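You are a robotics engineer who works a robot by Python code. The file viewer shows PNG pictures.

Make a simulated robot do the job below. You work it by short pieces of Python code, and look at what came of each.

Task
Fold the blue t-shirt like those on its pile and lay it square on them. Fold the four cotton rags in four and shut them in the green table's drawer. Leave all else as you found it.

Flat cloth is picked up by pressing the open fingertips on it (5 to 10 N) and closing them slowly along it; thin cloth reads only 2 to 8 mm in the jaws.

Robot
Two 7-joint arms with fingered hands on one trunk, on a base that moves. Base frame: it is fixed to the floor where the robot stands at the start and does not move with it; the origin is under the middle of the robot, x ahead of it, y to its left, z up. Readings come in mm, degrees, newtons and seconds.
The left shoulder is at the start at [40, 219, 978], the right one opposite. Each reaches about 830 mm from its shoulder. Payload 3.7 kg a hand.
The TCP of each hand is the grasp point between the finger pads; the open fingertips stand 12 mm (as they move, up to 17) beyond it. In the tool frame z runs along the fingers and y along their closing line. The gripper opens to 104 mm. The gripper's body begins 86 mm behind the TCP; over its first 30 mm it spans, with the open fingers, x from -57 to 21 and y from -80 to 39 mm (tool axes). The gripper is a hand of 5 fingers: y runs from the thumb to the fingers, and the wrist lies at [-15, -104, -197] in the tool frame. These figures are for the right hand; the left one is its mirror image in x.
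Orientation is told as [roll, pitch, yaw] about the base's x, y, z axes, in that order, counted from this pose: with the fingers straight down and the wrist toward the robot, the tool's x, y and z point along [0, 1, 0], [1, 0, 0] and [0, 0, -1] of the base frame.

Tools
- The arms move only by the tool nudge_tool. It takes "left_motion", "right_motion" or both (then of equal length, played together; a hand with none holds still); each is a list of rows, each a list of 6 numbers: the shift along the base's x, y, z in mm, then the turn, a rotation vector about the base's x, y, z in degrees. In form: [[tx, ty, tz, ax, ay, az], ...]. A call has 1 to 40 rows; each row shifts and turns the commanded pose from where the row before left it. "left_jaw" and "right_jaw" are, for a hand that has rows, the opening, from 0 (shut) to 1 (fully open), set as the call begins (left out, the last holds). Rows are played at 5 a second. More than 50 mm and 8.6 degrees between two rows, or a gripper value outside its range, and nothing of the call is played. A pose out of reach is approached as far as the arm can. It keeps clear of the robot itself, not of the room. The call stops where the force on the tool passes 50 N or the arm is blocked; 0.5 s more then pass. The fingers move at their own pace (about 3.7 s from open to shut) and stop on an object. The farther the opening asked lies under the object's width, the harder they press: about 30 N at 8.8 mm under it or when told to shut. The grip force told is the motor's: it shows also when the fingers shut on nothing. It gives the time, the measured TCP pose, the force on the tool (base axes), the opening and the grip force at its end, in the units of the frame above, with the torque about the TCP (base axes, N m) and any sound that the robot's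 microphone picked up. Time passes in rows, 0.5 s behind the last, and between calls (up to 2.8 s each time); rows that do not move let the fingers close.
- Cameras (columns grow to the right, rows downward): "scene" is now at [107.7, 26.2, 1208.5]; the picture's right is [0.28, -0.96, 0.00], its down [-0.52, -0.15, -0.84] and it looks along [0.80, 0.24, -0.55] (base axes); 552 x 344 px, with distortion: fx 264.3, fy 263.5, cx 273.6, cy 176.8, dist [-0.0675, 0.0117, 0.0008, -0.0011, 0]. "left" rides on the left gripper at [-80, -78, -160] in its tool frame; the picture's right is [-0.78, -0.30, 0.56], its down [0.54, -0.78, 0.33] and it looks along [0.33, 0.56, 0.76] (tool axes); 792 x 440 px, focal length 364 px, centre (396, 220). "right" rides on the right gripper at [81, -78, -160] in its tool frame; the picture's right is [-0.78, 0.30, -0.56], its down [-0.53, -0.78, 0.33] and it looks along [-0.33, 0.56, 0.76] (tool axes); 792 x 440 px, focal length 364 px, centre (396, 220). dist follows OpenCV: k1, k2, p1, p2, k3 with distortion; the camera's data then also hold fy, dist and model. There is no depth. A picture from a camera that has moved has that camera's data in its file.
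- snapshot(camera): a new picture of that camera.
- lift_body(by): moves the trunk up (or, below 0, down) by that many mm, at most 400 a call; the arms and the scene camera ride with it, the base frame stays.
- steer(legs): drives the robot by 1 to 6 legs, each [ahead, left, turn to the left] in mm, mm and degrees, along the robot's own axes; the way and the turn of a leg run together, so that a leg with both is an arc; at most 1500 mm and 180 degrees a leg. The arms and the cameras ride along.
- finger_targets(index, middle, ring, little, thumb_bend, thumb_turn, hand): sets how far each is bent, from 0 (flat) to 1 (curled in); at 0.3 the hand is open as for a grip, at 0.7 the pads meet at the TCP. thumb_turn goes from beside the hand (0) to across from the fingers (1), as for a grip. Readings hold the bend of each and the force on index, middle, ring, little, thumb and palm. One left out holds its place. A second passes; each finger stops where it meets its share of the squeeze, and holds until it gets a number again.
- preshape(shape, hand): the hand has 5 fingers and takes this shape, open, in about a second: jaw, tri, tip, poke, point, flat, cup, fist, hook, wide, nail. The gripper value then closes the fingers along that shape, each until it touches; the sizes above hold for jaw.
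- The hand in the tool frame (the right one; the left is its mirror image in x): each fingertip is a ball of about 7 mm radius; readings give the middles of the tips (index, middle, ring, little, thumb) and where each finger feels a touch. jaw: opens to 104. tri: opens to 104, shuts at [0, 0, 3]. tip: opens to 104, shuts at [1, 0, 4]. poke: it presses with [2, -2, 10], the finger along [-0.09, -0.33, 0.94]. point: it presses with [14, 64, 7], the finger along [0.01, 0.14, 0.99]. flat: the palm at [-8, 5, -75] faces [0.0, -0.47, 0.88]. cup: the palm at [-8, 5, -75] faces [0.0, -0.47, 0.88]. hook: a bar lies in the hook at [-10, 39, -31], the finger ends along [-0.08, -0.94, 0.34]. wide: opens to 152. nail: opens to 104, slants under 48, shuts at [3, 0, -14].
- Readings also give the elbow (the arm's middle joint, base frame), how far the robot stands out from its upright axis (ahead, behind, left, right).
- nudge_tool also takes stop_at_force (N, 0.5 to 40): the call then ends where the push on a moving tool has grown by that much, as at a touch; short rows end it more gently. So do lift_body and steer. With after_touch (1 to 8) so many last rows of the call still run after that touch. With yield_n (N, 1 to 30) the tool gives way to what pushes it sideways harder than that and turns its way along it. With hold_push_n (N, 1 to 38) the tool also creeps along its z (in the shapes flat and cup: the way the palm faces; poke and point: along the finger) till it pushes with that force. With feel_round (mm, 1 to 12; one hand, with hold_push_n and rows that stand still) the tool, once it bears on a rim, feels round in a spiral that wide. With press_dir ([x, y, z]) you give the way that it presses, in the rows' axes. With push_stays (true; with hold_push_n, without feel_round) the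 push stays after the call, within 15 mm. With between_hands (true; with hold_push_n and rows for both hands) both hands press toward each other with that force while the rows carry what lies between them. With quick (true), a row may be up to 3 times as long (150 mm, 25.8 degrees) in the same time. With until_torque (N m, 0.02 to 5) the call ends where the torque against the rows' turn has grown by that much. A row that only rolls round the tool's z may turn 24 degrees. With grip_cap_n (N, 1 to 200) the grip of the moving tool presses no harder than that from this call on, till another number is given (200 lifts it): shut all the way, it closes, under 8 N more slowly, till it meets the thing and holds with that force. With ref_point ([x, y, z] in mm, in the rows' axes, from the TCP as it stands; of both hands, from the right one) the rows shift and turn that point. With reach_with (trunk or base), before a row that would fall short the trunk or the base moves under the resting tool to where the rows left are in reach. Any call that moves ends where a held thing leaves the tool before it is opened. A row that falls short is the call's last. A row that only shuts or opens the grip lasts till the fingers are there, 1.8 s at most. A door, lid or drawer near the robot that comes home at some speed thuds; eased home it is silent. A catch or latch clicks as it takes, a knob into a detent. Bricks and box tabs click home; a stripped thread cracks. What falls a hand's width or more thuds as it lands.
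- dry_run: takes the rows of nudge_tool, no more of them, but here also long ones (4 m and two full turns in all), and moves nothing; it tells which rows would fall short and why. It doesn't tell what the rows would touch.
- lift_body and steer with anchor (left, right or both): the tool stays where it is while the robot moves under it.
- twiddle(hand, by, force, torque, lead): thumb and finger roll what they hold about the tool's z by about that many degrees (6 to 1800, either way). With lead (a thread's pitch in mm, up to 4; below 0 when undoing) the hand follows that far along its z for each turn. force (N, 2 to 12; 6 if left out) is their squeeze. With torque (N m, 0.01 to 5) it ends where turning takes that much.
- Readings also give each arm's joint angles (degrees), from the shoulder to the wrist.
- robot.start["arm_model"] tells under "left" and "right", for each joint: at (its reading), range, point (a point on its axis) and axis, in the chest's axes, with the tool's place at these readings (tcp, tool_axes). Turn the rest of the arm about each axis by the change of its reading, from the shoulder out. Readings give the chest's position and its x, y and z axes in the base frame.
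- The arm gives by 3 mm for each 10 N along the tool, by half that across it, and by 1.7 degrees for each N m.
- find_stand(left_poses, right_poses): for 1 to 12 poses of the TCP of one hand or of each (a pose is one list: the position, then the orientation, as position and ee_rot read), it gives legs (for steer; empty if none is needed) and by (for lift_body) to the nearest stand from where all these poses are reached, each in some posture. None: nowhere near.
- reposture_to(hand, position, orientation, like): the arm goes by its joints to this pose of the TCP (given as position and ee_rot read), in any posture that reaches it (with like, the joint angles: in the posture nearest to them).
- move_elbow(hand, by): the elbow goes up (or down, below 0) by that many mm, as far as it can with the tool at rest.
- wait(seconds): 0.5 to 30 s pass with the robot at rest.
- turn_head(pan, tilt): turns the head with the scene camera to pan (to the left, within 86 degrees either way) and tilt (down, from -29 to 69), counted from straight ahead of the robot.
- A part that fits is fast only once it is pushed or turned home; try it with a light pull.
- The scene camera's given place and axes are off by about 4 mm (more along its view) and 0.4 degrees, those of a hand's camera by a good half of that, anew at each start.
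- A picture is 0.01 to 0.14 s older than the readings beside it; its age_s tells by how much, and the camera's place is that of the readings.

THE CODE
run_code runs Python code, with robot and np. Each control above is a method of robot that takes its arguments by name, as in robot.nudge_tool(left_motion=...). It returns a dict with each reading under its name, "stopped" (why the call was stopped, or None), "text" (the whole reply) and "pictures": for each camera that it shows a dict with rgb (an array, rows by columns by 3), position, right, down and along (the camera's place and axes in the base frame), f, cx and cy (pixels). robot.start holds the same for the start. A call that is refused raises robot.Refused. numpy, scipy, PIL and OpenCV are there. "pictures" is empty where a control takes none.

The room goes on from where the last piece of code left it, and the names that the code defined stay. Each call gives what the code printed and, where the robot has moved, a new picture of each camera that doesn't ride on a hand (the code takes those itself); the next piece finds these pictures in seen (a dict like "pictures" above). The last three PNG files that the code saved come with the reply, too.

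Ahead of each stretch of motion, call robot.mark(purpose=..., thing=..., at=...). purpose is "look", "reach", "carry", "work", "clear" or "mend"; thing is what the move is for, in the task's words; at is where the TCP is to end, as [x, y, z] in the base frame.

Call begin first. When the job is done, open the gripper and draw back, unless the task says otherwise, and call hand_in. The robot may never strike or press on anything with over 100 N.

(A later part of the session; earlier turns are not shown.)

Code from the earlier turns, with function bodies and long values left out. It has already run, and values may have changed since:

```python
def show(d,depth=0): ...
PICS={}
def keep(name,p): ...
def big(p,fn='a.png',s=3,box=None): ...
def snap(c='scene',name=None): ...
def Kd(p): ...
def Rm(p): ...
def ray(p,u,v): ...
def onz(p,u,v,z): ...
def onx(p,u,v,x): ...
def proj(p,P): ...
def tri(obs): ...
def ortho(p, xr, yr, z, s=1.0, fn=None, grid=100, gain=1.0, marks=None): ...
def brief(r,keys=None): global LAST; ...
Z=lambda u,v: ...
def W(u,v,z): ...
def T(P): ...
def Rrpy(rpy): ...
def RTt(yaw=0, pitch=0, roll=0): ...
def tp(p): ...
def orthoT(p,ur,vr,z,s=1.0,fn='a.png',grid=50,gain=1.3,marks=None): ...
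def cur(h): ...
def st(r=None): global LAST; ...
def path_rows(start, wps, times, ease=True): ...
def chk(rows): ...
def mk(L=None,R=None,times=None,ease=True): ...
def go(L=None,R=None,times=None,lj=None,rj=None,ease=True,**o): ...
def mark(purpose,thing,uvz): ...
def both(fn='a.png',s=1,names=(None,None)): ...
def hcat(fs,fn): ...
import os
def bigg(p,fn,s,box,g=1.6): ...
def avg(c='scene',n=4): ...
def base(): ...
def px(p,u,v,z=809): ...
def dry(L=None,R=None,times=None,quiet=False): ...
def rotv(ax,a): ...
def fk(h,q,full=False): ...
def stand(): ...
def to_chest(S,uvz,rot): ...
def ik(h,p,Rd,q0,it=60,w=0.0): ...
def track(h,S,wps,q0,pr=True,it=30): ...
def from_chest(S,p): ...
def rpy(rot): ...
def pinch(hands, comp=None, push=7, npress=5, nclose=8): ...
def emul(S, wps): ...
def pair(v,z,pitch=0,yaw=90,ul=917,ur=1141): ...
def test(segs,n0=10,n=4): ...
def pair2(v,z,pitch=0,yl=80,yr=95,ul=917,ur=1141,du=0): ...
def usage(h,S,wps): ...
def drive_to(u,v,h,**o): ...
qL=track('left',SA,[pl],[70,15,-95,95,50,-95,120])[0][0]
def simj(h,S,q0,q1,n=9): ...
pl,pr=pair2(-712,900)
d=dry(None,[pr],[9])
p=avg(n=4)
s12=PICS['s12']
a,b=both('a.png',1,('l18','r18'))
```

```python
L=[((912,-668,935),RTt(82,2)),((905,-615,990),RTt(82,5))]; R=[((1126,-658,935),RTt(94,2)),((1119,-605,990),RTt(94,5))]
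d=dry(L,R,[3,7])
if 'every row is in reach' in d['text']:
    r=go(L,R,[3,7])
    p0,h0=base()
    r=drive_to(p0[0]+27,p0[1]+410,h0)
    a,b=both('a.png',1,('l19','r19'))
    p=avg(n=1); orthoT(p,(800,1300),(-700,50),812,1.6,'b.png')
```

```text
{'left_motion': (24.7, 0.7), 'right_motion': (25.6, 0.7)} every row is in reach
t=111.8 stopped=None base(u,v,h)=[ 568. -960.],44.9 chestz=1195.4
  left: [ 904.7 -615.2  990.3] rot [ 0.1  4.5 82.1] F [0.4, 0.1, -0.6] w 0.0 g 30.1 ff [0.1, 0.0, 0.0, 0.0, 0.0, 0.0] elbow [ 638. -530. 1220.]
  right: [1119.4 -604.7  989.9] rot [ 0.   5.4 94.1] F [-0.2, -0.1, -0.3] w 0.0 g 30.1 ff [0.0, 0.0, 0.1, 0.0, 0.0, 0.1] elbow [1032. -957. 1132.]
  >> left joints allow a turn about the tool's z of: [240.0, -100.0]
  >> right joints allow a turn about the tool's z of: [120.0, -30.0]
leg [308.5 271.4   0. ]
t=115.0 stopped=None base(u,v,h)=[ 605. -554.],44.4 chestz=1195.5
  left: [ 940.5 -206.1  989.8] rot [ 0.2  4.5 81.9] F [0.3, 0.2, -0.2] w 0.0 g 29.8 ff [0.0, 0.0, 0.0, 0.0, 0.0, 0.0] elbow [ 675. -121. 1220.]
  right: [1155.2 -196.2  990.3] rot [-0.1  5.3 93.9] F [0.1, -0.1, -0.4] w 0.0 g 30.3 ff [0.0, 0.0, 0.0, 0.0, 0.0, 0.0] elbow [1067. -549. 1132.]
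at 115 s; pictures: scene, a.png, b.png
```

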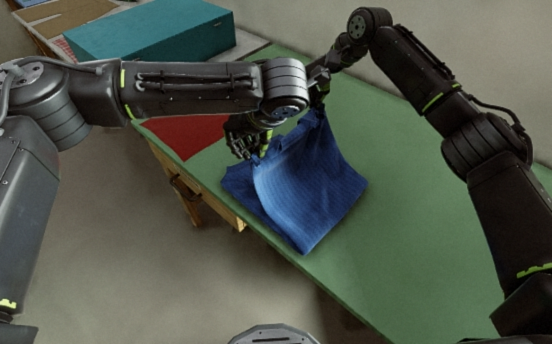

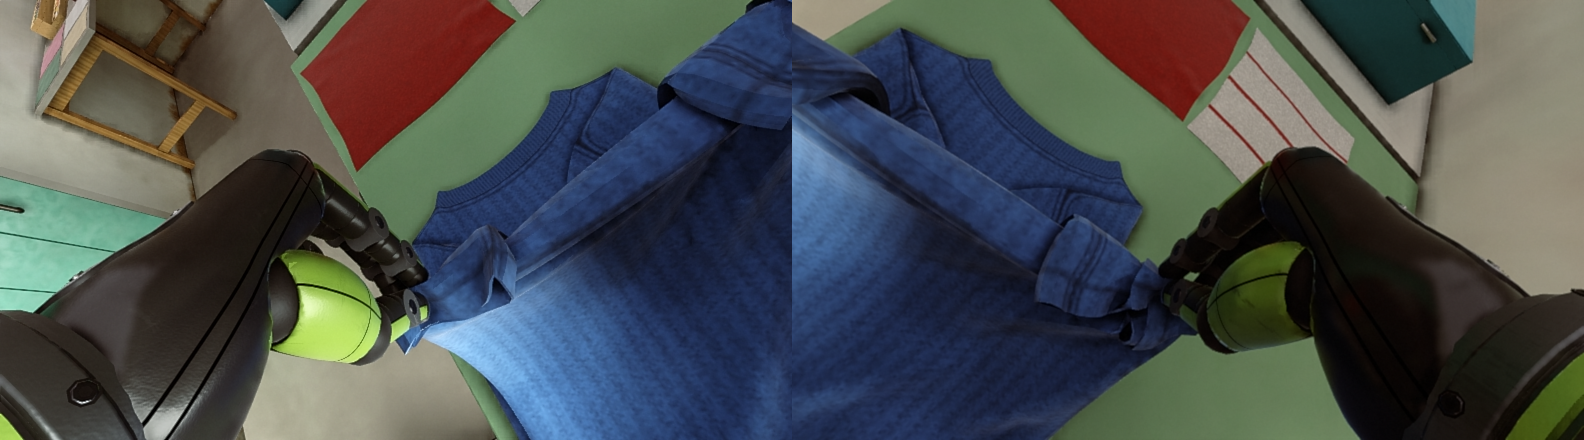

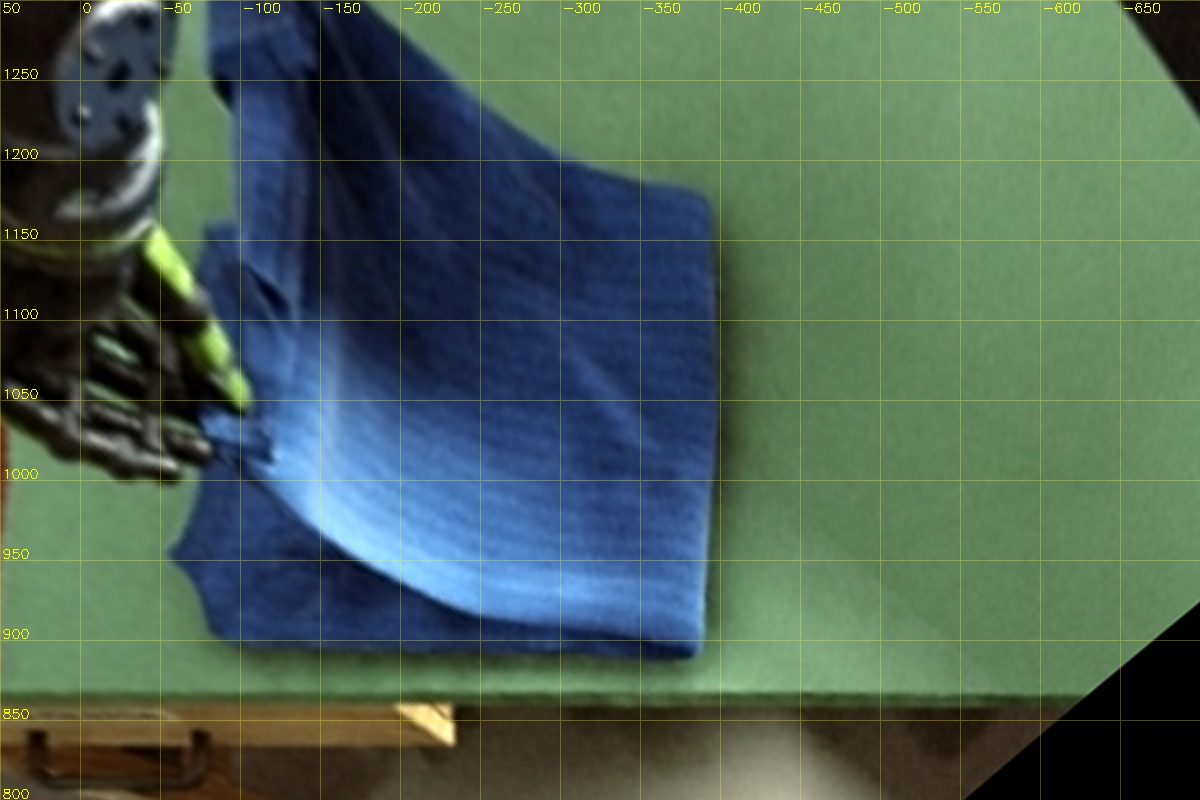

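```python
def duo(pts,ul=917,ur=1131,dv=10,yl=82,yr=94):
    return [((ul,v,z),RTt(yl,pt)) for v,z,pt in pts],[((ur,v+dv,z),RTt(yr,pt)) for v,z,pt in pts]
L,R=duo([(-300,1065,0),(-400,1100,-5),(-435,1075,-5),(-350,1035,0),(-265,978,4),(-195,912,8),(-148,856,12)])
times=[5,10,13,18,23,28,33]
d=dry(L,R,times)
if 'every row is in reach' in d['text']:
    mark('work','the blue t-shirt: fold the hem up to the shoulders',(917,-148,856))
    r=go(L,R,times)
    a,b=both('a.png',1,('l20','r20'))
    p=avg(n=1); orthoT(p,(800,1300),(-600,50),820,1.8,'b.png')
```

```text
{'left_motion': (26.9, 1.0), 'right_motion': (26.8, 1.1)} left hand would fall short: row 12, 13 (row 12: the arm would meet the robot's body; short by 7.0 mm and 0.0 degrees; another posture of the arm reaches the last pose; with reach_with the robot looks for a place from which the rows are in reach)
right hand would fall short: row 33 (row 33: the arm is stretched; short by 6.0 mm and 0.0 degrees; the last pose is in reach with the trunk moved by -50.0 mm; with reach_with the robot looks for a place from which the rows are in reach)
at 115 s; pictures: scene
```

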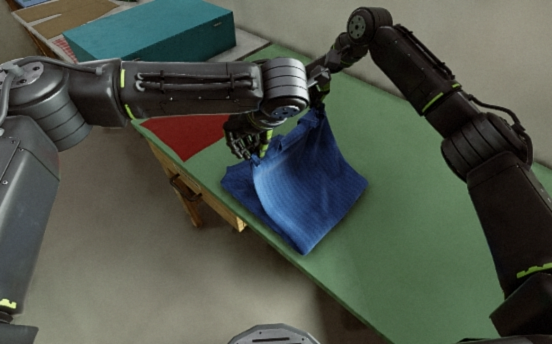

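```python
L,R=duo([(-300,1065,2),(-390,1098,2),(-412,1062,3)],ul=922,ur=1136)
times=[5,10,13]
d=dry(L,R,times)
if 'every row is in reach' in d['text']:
    mark('mend','the blue t-shirt: let the cross fold roll back',(922,-412,1062))
    r=go(L,R,times)
    p=avg(n=1); orthoT(p,(800,1300),(-600,50),820,1.8,'b.png')
```

```text
{'left_motion': (27.2, 0.5), 'right_motion': (27.1, 0.7)} every row is in reach
t=118.5 stopped=None base(u,v,h)=[ 605. -554.],44.4 chestz=1195.7
  left: [ 922.1 -412.3 1062.1] rot [-0.2  3.  82. ] F [0.1, 0.0, -0.2] w 0.0 g 29.8 ff [0.0, 0.0, 0.1, 0.0, 0.0, 0.0] elbow [ 743. -256. 1329.]
  right: [1135.8 -402.6 1061.5] rot [ 0.2  3.1 94. ] F [-0.1, 0.3, -0.5] w 0.0 g 30.1 ff [0.1, 0.1, 0.0, 0.0, 0.0, 0.1] elbow [1089. -750. 1137.]
  >> left joints allow a turn about the tool's z of: [260.0, -20.0]
  >> right joints allow a turn about the tool's z of: [190.0, -140.0]
at 119 s; pictures: scene, b.png
```

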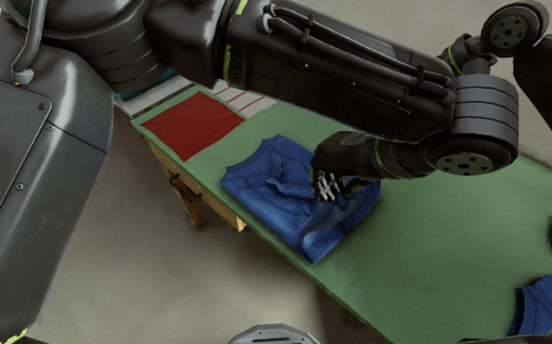

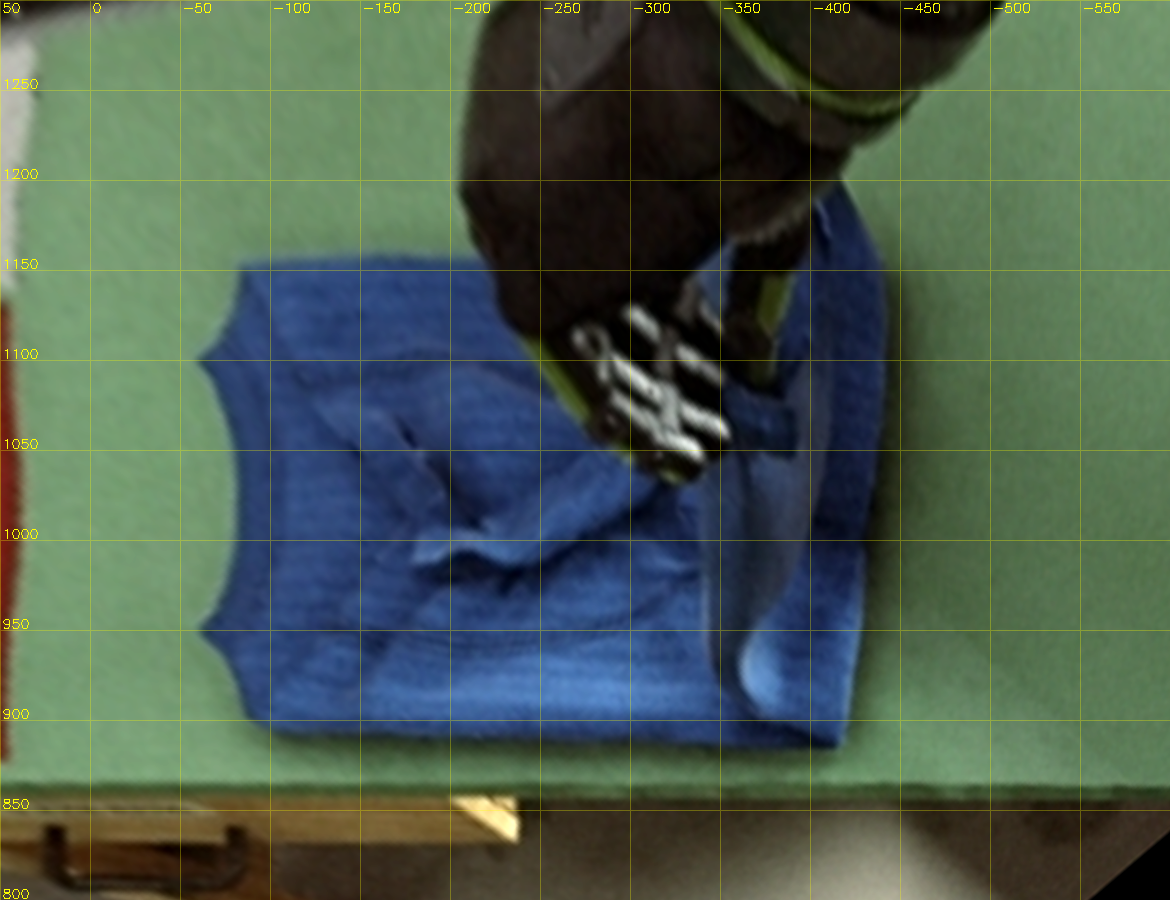

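```python
mark('work','the blue t-shirt: fold the hem up to the shoulders',(917,-148,856))
L,R=duo([(-395,1025,3)],ul=917,ur=1130); r=go(L,R,[3])
p0,h0=base(); r=drive_to(p0[0],p0[1]+85,h0)
L,R=duo([(-258,972,5),(-195,912,8),(-150,858,12)],ul=917,ur=1130); times=[4,9,14]
d=dry(L,R,times)
if 'every row is in reach' in d['text']:
    r=go(L,R,times)
    a,b=both('a.png',1,('l20','r20'))
    p=avg(n=1); orthoT(p,(800,1300),(-600,50),820,1.8,'b.png')
```

```text
t=119.8 stopped=None base(u,v,h)=[ 605. -554.],44.4 chestz=1195.2
  left: [ 917.3 -394.8 1025. ] rot [ 0.3  2.8 82. ] F [0.3, 0.0, -0.1] w 0.0 g 30.0 ff [0.0, 0.0, 0.0, 0.1, 0.0, 0.0] elbow [ 748. -237. 1297.]
  right: [1129.9 -384.6 1025.1] rot [ 0.   2.8 94. ] F [0.4, -0.1, -0.2] w 0.0 g 30.2 ff [0.0, 0.1, 0.0, 0.0, 0.0, 0.1] elbow [1086. -744. 1121.]
  >> left joints allow a turn about the tool's z of: [290.0, -40.0]
  >> right joints allow a turn about the tool's z of: [190.0, -150.0]
leg [59.5 60.7  0. ]
t=121.5 stopped=None base(u,v,h)=[ 601. -467.],44.7 chestz=1195.2
  left: [ 915.8 -309.4 1024.3] rot [ 0.2  3.  81.9] F [0.6, 0.0, -0.5] w 0.0 g 30.0 ff [0.1, 0.0, 0.1, 0.1, 0.1, 0.0] elbow [ 747. -152. 1296.]
  right: [1128.9 -299.8 1025.2] rot [-0.1  2.9 93.9] F [0.0, -0.1, -0.3] w 0.0 g 30.1 ff [0.0, 0.0, 0.0, 0.0, 0.1, 0.0] elbow [1085. -660. 1121.]
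{'left_motion': (18.7, 0.8), 'right_motion': (19.0, 0.8)} every row is in reach
t=124.9 stopped=None base(u,v,h)=[ 601. -468.],44.7 chestz=1192.4
  left: [ 916.5 -150.3  857.8] rot [ 0.  12.  81.9] F [0.2, -0.1, 0.0] w 0.0 g 30.2 ff [0.0, 0.1, 0.1, 0.0, 0.0, 0.0] elbow [ 668.  -34. 1149.]
  right: [1129.1 -140.6  858.7] rot [-0.2 11.9 94.1] F [0.3, -0.2, 0.0] w 0.0 g 30.5 ff [0.0, 0.0, 0.0, 0.0, 0.0, 0.1] elbow [1052. -481. 1068.]
  >> left joints allow a turn about the tool's z of: [90.0, -80.0]
  >> right joints allow a turn about the tool's z of: [120.0, -30.0]
at 125 s; pictures: scene, a.png, b.png
```

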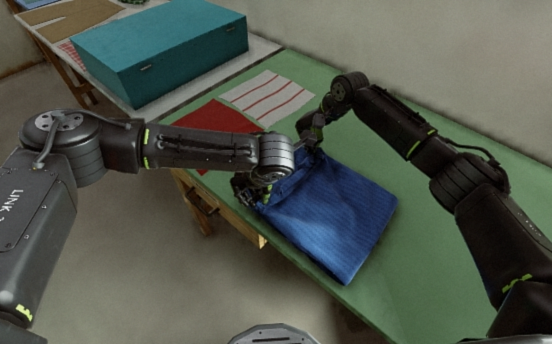

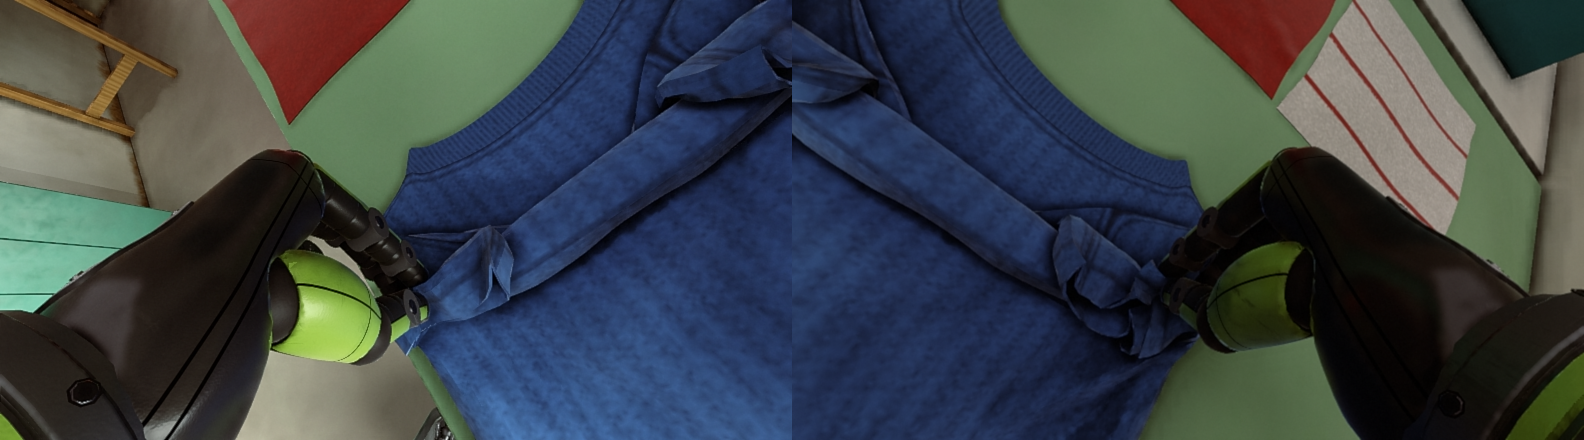

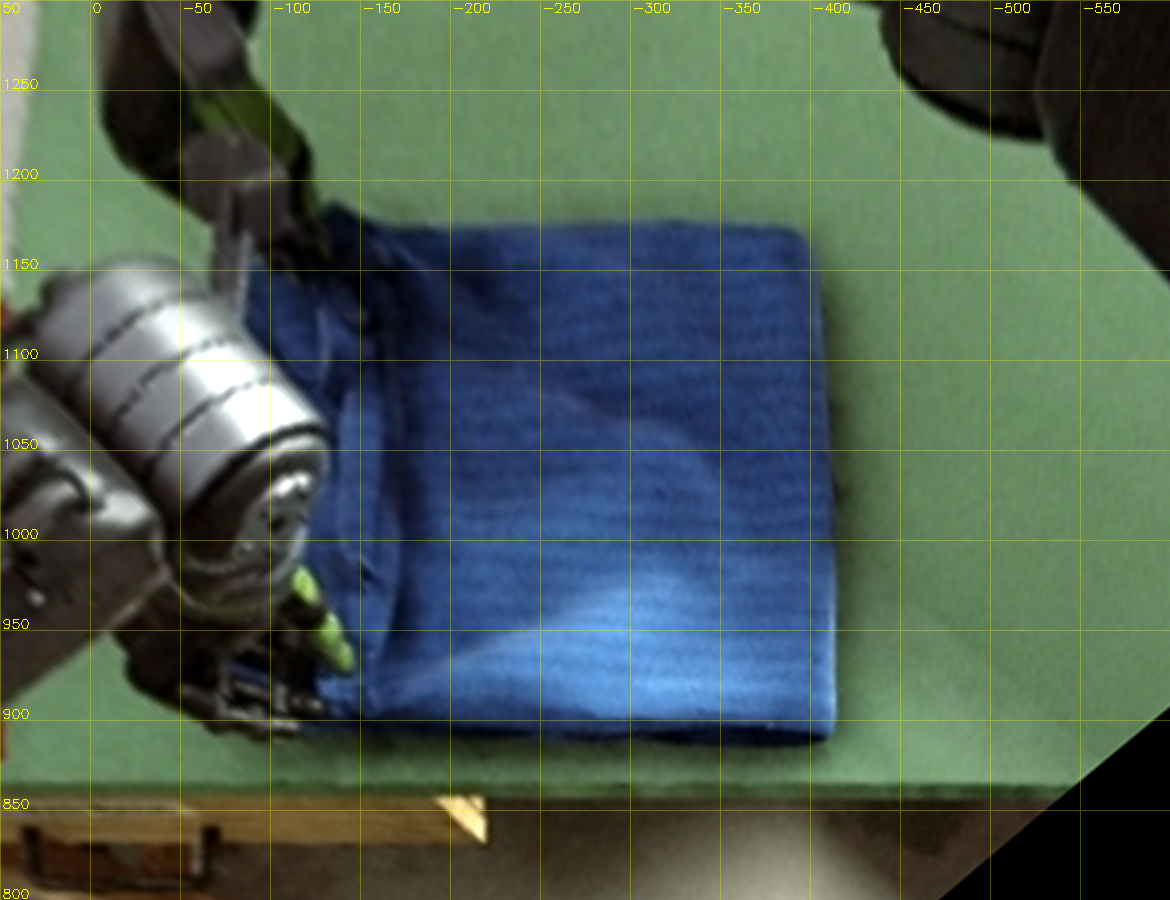

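```python
L,R=duo([(-143,839,10)],ul=916,ur=1128,dv=6); r=go(L,R,[3])
mark('clear','the blue t-shirt: hem',(916,-100,865))
L,R=duo([(-141,839,9),(-112,838,4),(-88,840,0),(-95,868,0)],ul=916,ur=1128,dv=6); times=[2,7,11,15]
d=dry(L,R,times)
if 'every row is in reach' in d['text']:
    r=go(L,R,times,lj=0.2,rj=0.2)
    a,b=both('a.png',1,('l21','r21'))
    p=avg(n=1); orthoT(p,(800,1300),(-600,50),820,1.8,'b.png')
```

```text
t=126.0 stopped=None base(u,v,h)=[ 601. -468.],44.7 chestz=1195.7
  left: [ 916.4 -144.1  839.6] rot [ 0.1 10.1 81.9] F [0.2, -0.3, 0.9] w 0.0 g 30.3 ff [0.1, 0.0, 0.1, 0.0, 0.0, 0.0] elbow [ 670.  -37. 1143.]
  right: [1129.1 -137.8  838.3] rot [ 0.1 10.2 94.1] F [0.6, 0.2, 0.5] w 0.0 g 30.1 ff [0.0, 0.1, 0.0, 0.0, 0.0, 0.0] elbow [1046. -482. 1059.]
  >> left joints allow a turn about the tool's z of: [90.0, -80.0]
  >> right joints allow a turn about the tool's z of: [120.0, -30.0]
{'left_motion': (10.8, 1.0), 'right_motion': (10.8, 1.0)} every row is in reach
t=129.5 stopped=None base(u,v,h)=[ 601. -468.],44.7 chestz=1196.0
  left: [915.9 -94.6 867.4] rot [-0.3 -0.3 82.3] F [-0.4, 0.1, -0.3] w 21.6 g 0.1 ff [0.0, 0.1, 0.0, 0.0, 0.0, 0.0] elbow [ 665.  -30. 1165.]
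  right: [1128.3  -89.5  868.3] rot [ 0.   0.  93.7] F [0.1, 0.1, -0.3] w 22.0 g 0.0 ff [0.1, 0.0, 0.0, 0.0, 0.0, 0.1] elbow [1040. -467. 1061.]
  >> left joints allow a turn about the tool's z of: [90.0, -70.0]
  >> right joints allow a turn about the tool's z of: [120.0, -30.0]
at 130 s; pictures: scene, a.png, b.png
```

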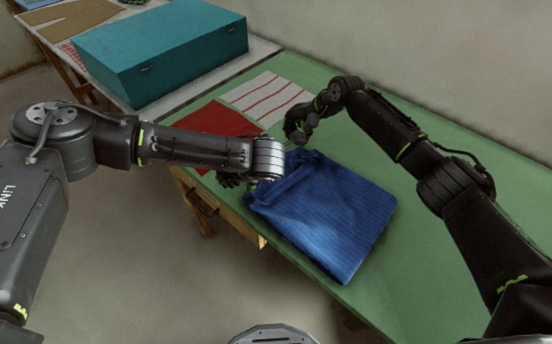

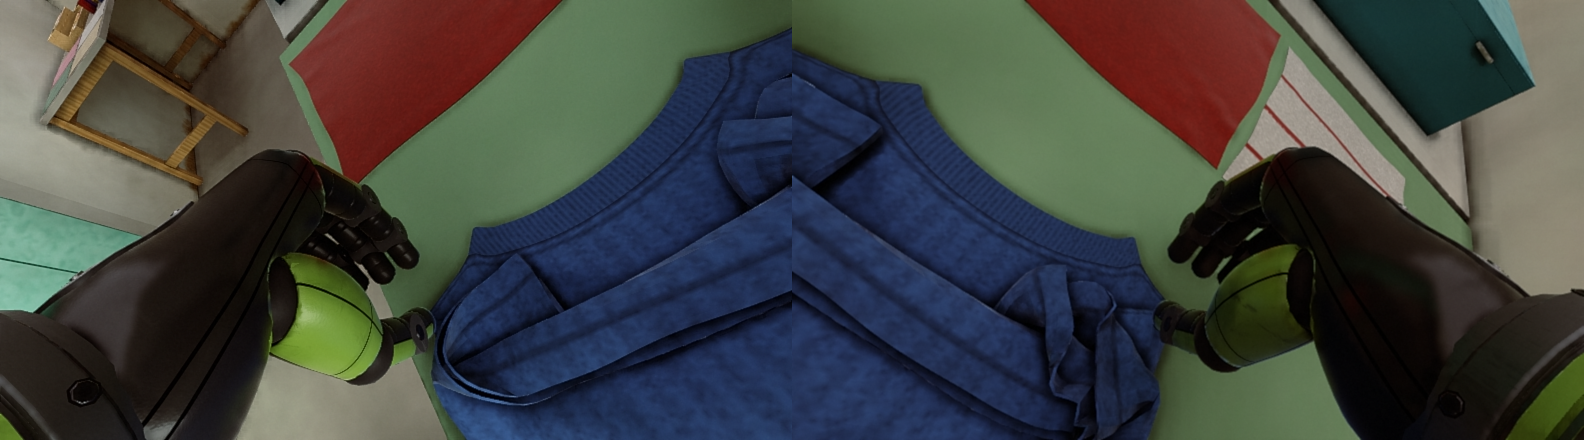

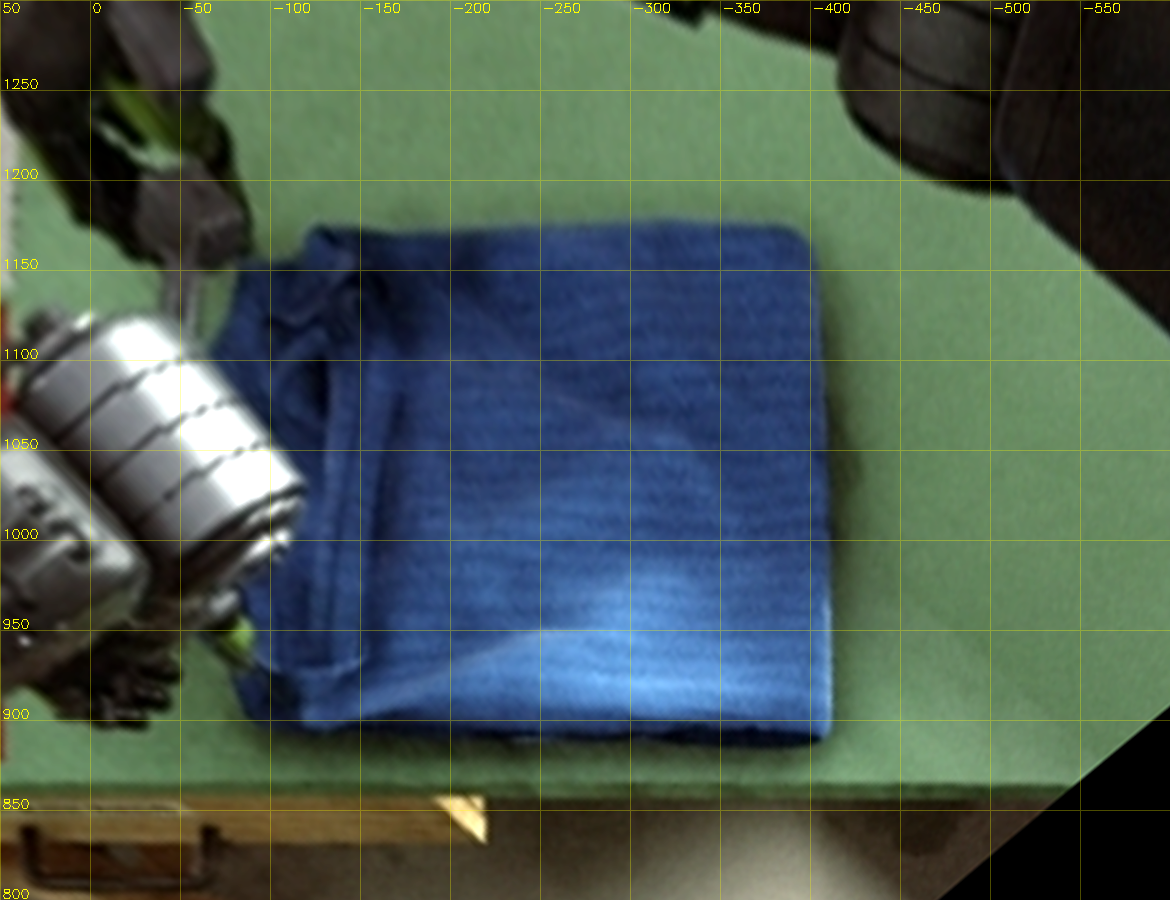

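```python
p=avg(n=4)
print([T(q['position']).round() for q in (a,b,p)])
fs=[]
for i,q in enumerate((a,b,p)):
    orthoT(q,(860,1200),(-240,-40),830,2.6,f't{i}.png',gain=1.9,grid=20); fs.append(f't{i}.png')
hcat(fs,'a.png'); [os.remove(f) for f in fs]
```

```text
[array([ 984., -183., 1026.]), array([1053., -173., 1027.]), array([ 675., -401., 1399.])]
at 130 s; pictures: a.png
```

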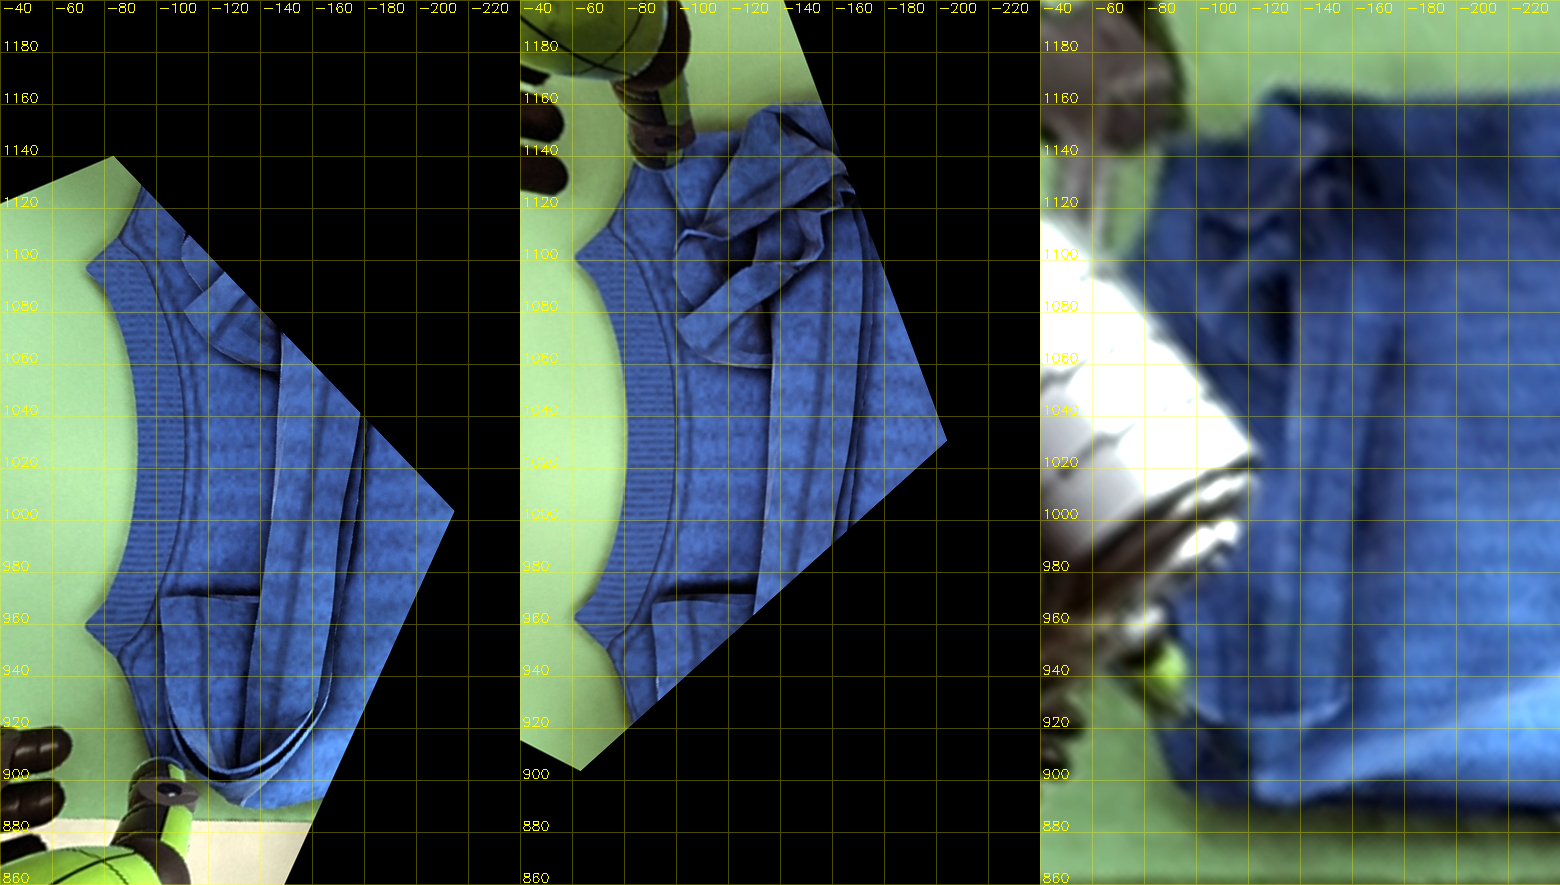

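```python
mark('mend','the blue t-shirt: stroke the hem flat',(1020,-108,836))
L=[((860,-130,885),RTt(78)),((808,-170,890),RTt(75)),((808,-170,890),RTt(75)),((808,-150,890),RTt(75)),((808,-120,890),RTt(75)),((808,-120,895),RTt(75))]
R=[((1072,-150,885),RTt(92)),((1022,-192,862),RTt(90)),((1020,-193,837),RTt(90)),((1020,-150,836),RTt(90)),((1020,-108,835),RTt(90)),((1022,-98,872),RTt(90))]
times=[4,8,11,16,21,25]
d=dry(L,R,times)
if 'every row is in reach' in d['text']:
    r=go(L,R,times,rj=0.05)
    a,b=both('a.png',1,('l22','r22'))
    p=avg(n=2); orthoT(p,(800,1300),(-600,50),820,1.8,'b.png')
```

```text
{'left_motion': (21.6, 1.1), 'right_motion': (23.7, 0.5)} every row is in reach
t=135.5 stopped=None base(u,v,h)=[ 601. -468.],44.7 chestz=1196.7
  left: [ 807.6 -118.7  895.2] rot [ 0.   0.1 74.9] F [0.1, 0.0, 0.0] w 21.6 g 0.1 ff [0.0, 0.0, 0.0, 0.1, 0.1, 0.0] elbow [ 600.    9. 1185.]
  right: [1021.2  -97.2  872. ] rot [ 0.3 -0.1 90.3] F [0.0, 0.0, -0.1] w 4.4 g 0.0 ff [0.1, 0.1, 0.0, 0.0, 0.0, 0.1] elbow [1036. -495. 1034.]
  >> left joints allow a turn about the tool's z of: [90.0, -50.0]
  >> right joints allow a turn about the tool's z of: [140.0, -70.0]
at 136 s; pictures: scene, a.png, b.png
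```

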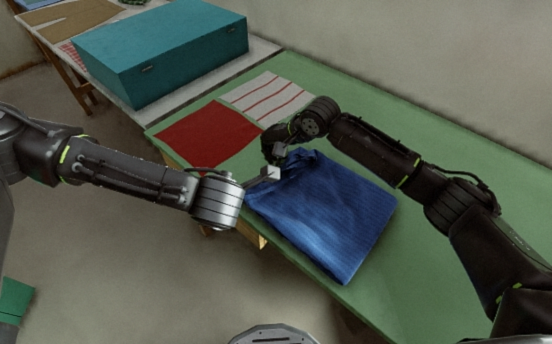

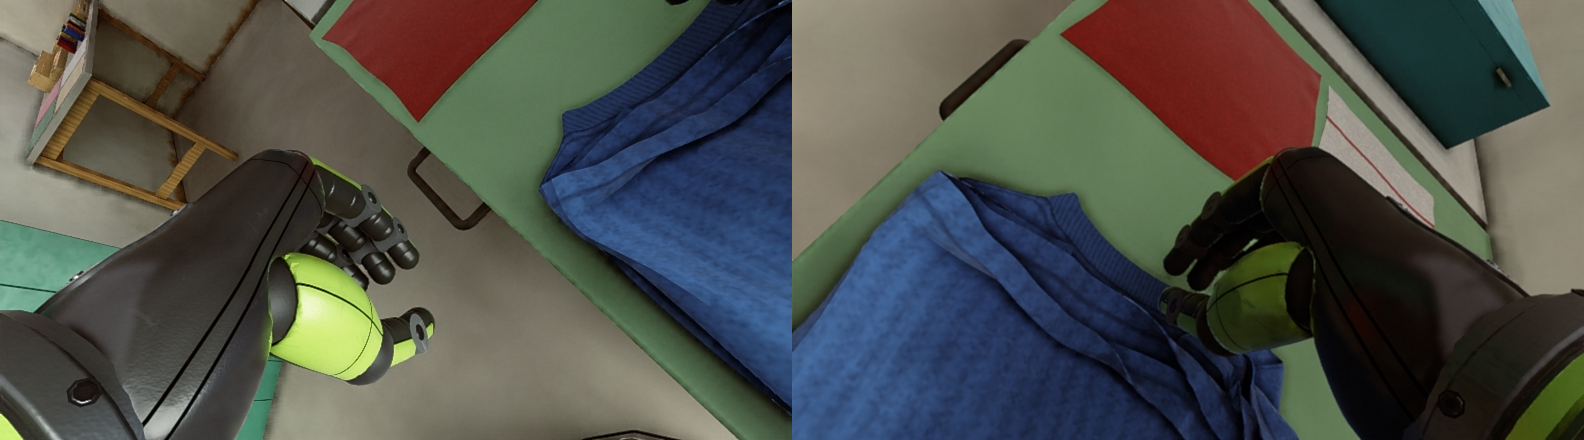

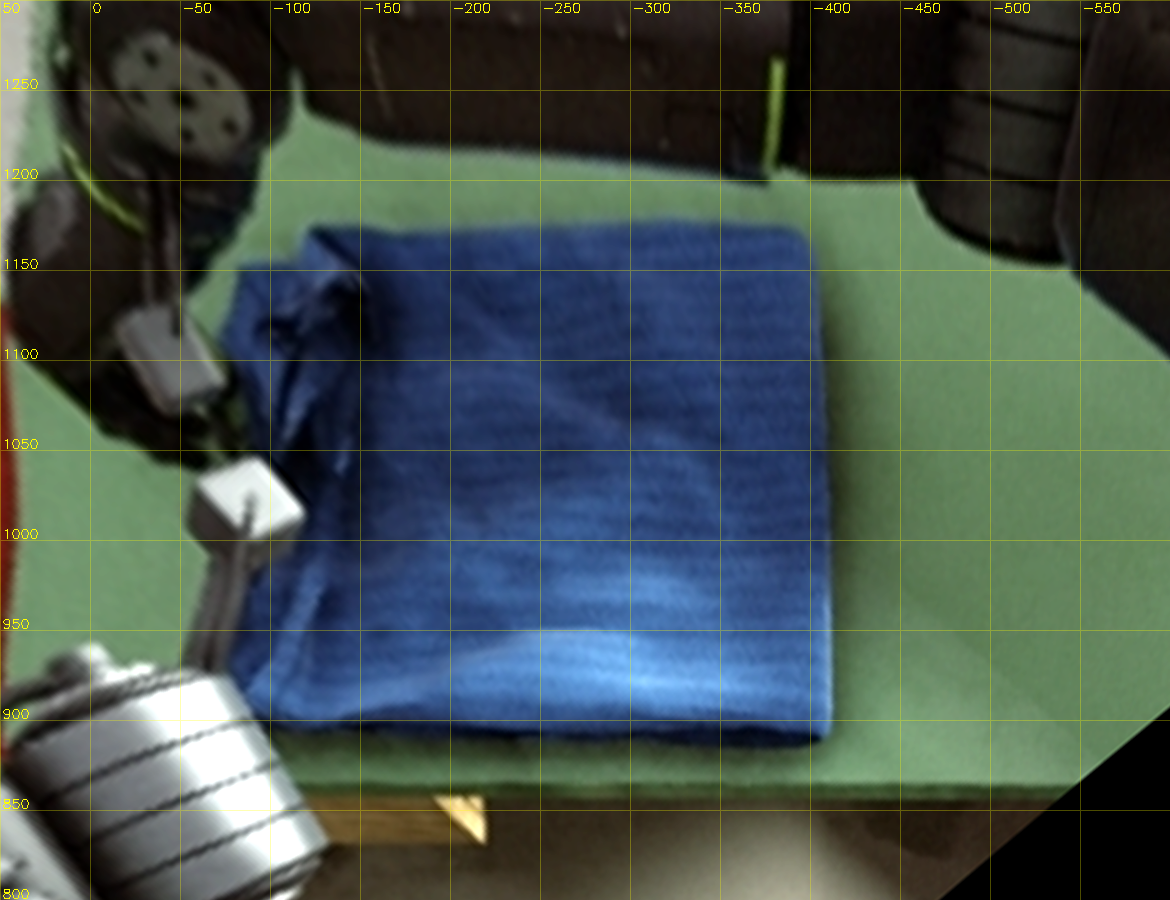

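```python
fs=[]
for i,q in enumerate((a,b)):
    orthoT(q,(860,1200),(-260,-40),826,3,f't{i}.png',gain=1.9,grid=20); fs.append(f't{i}.png')
hcat(fs,'a.png'); [os.remove(f) for f in fs]
bigg(b,'b.png',3.5,(100,150,540,440),1.9)
```

```text
at 136 s; pictures: a.png, b.png
```

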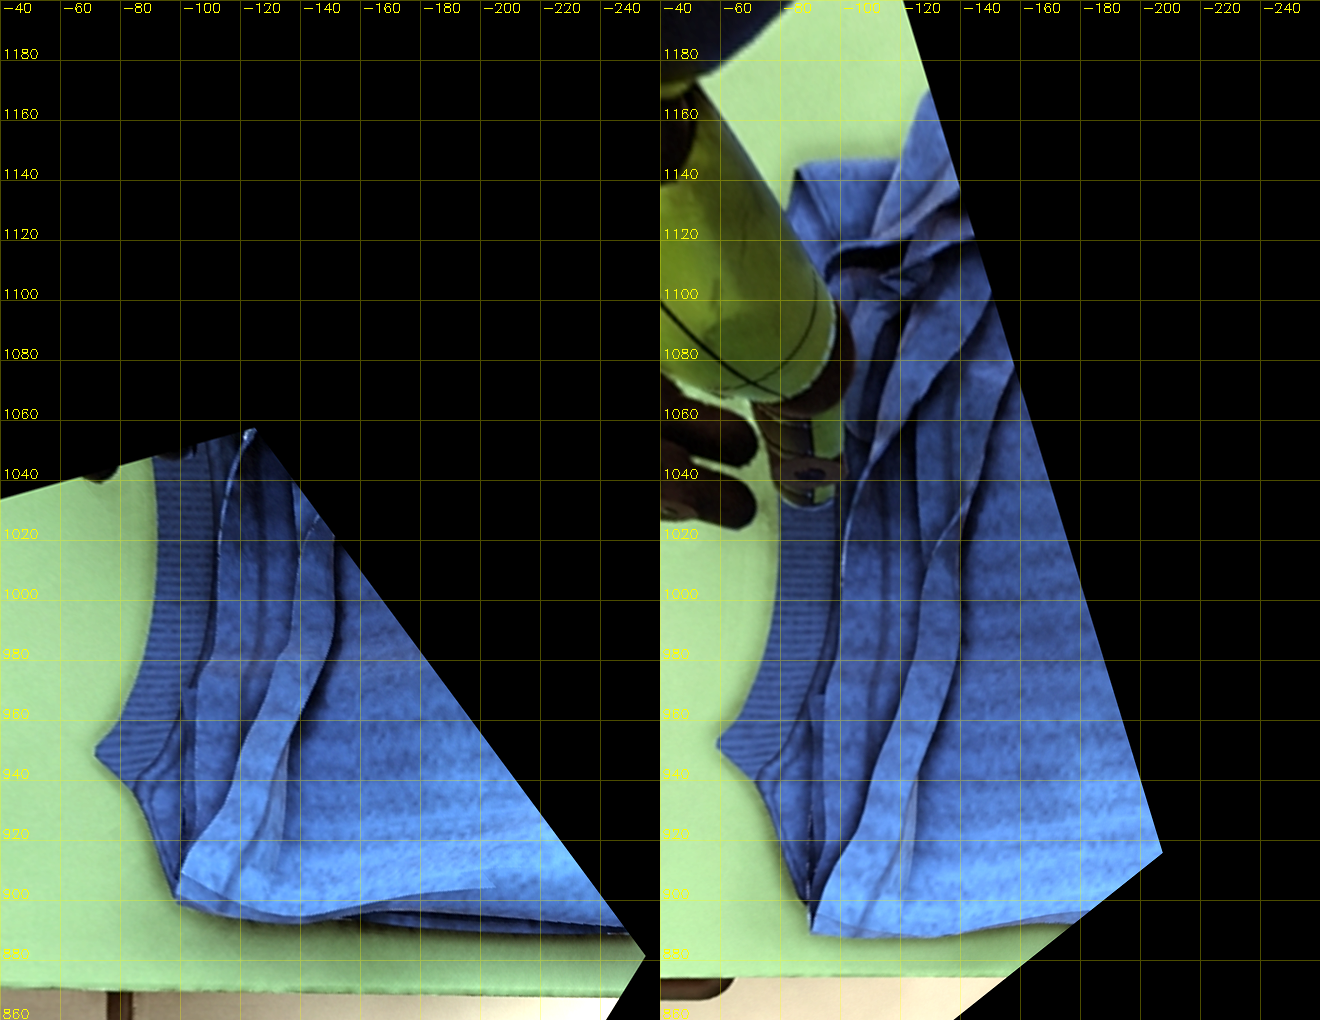

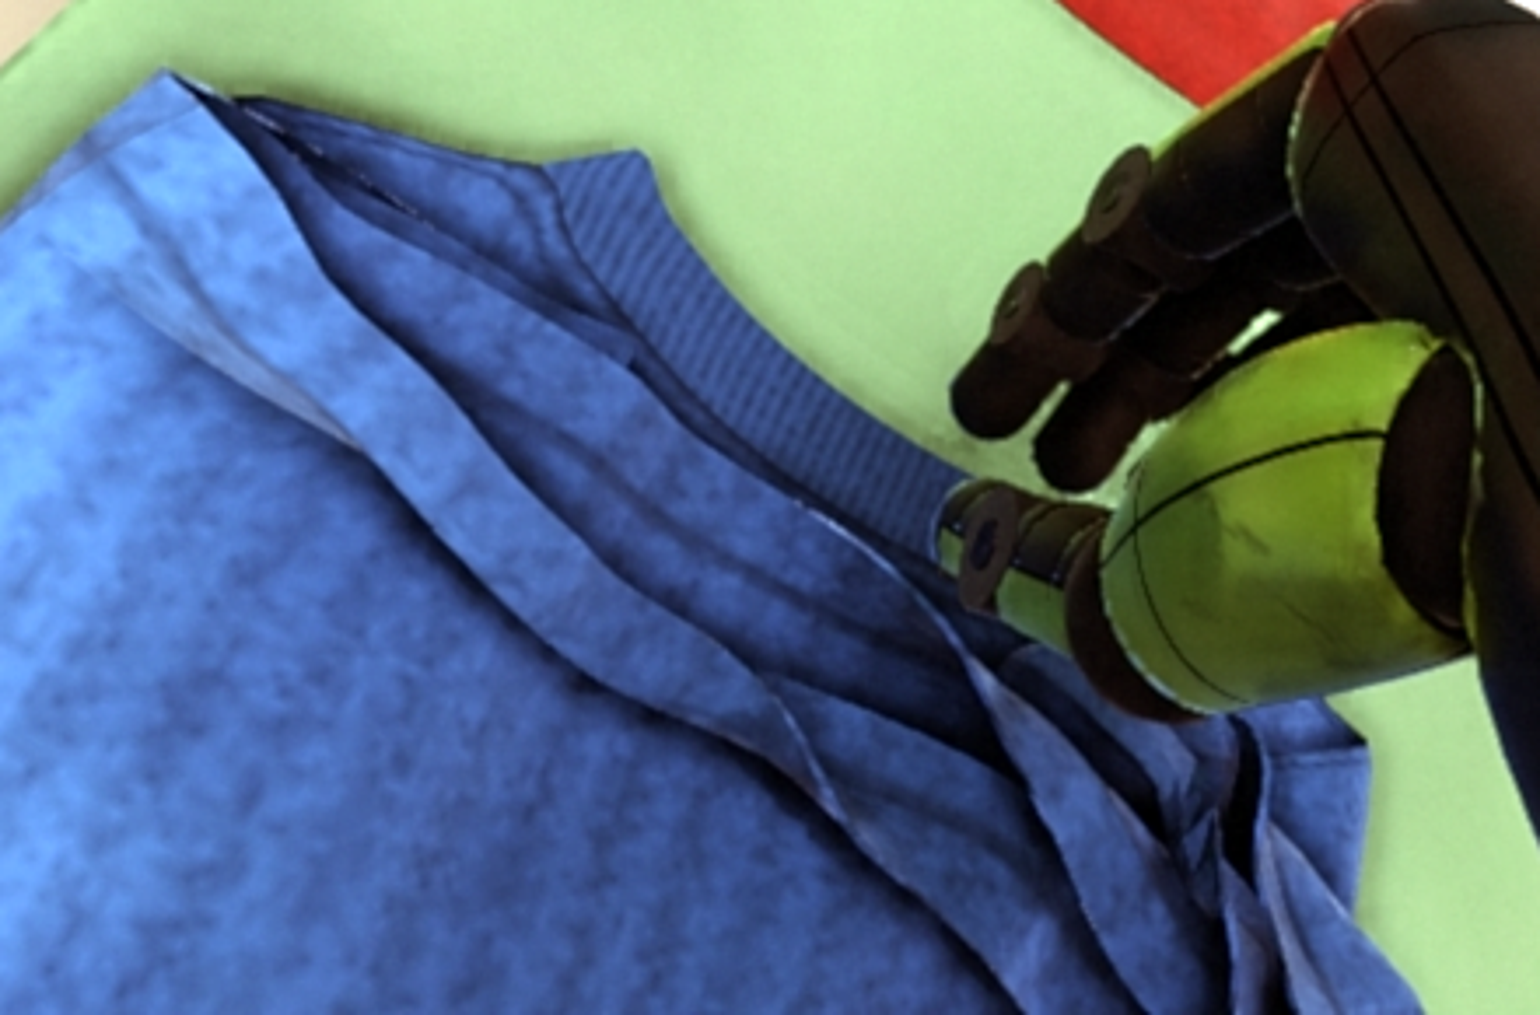

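```python
mark('mend','the blue t-shirt: stroke the far hem corner flat',(1112,-98,836))
L=[((850,-125,892),RTt(78)),((890,-125,885),RTt(82)),((895,-125,880),RTt(82)),((895,-125,880),RTt(82)),((895,-125,880),RTt(82)),((912,-128,878),RTt(82))]
R=[((1075,-150,890),RTt(92)),((1112,-188,868),RTt(92)),((1112,-189,838),RTt(92)),((1112,-145,836),RTt(92)),((1112,-98,835),RTt(92)),((1124,-105,878),RTt(94))]
times=[4,8,11,16,21,25]
d=dry(L,R,times)
if 'every row is in reach' in d['text']:
    r=go(L,R,times)
    a,b=both('b.png',1,('l23','r23'))
    p=avg(n=2)
    fs=[]
    for i,q in enumerate((a,b,p)):
        orthoT(q,(860,1200),(-240,-40),826,2.6,f't{i}.png',gain=1.9,grid=20); fs.append(f't{i}.png')
    hcat(fs,'a.png'); [os.remove(f) for f in fs]
```

```text
{'left_motion': (12.4, 1.0), 'right_motion': (22.6, 0.5)} every row is in reach
t=141.5 stopped=None base(u,v,h)=[ 601. -468.],44.7 chestz=1195.5
  left: [ 912.  -129.5  877.7] rot [ 0.3 -0.1 82. ] F [-0.1, 0.1, -0.1] w 21.6 g 0.0 ff [0.0, 0.0, 0.1, 0.1, 0.1, 0.0] elbow [ 678.  -40. 1166.]
  right: [1123.8 -104.5  877.5] rot [ 0.1 -0.2 93.8] F [-0.1, -0.1, -0.1] w 5.2 g 0.0 ff [0.0, 0.0, 0.0, 0.0, 0.1, 0.1] elbow [1048. -487. 1059.]
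  >> left joints allow a turn about the tool's z of: [100.0, -60.0]
  >> right joints allow a turn about the tool's z of: [130.0, -30.0]
at 142 s; pictures: scene, b.png, a.png
```

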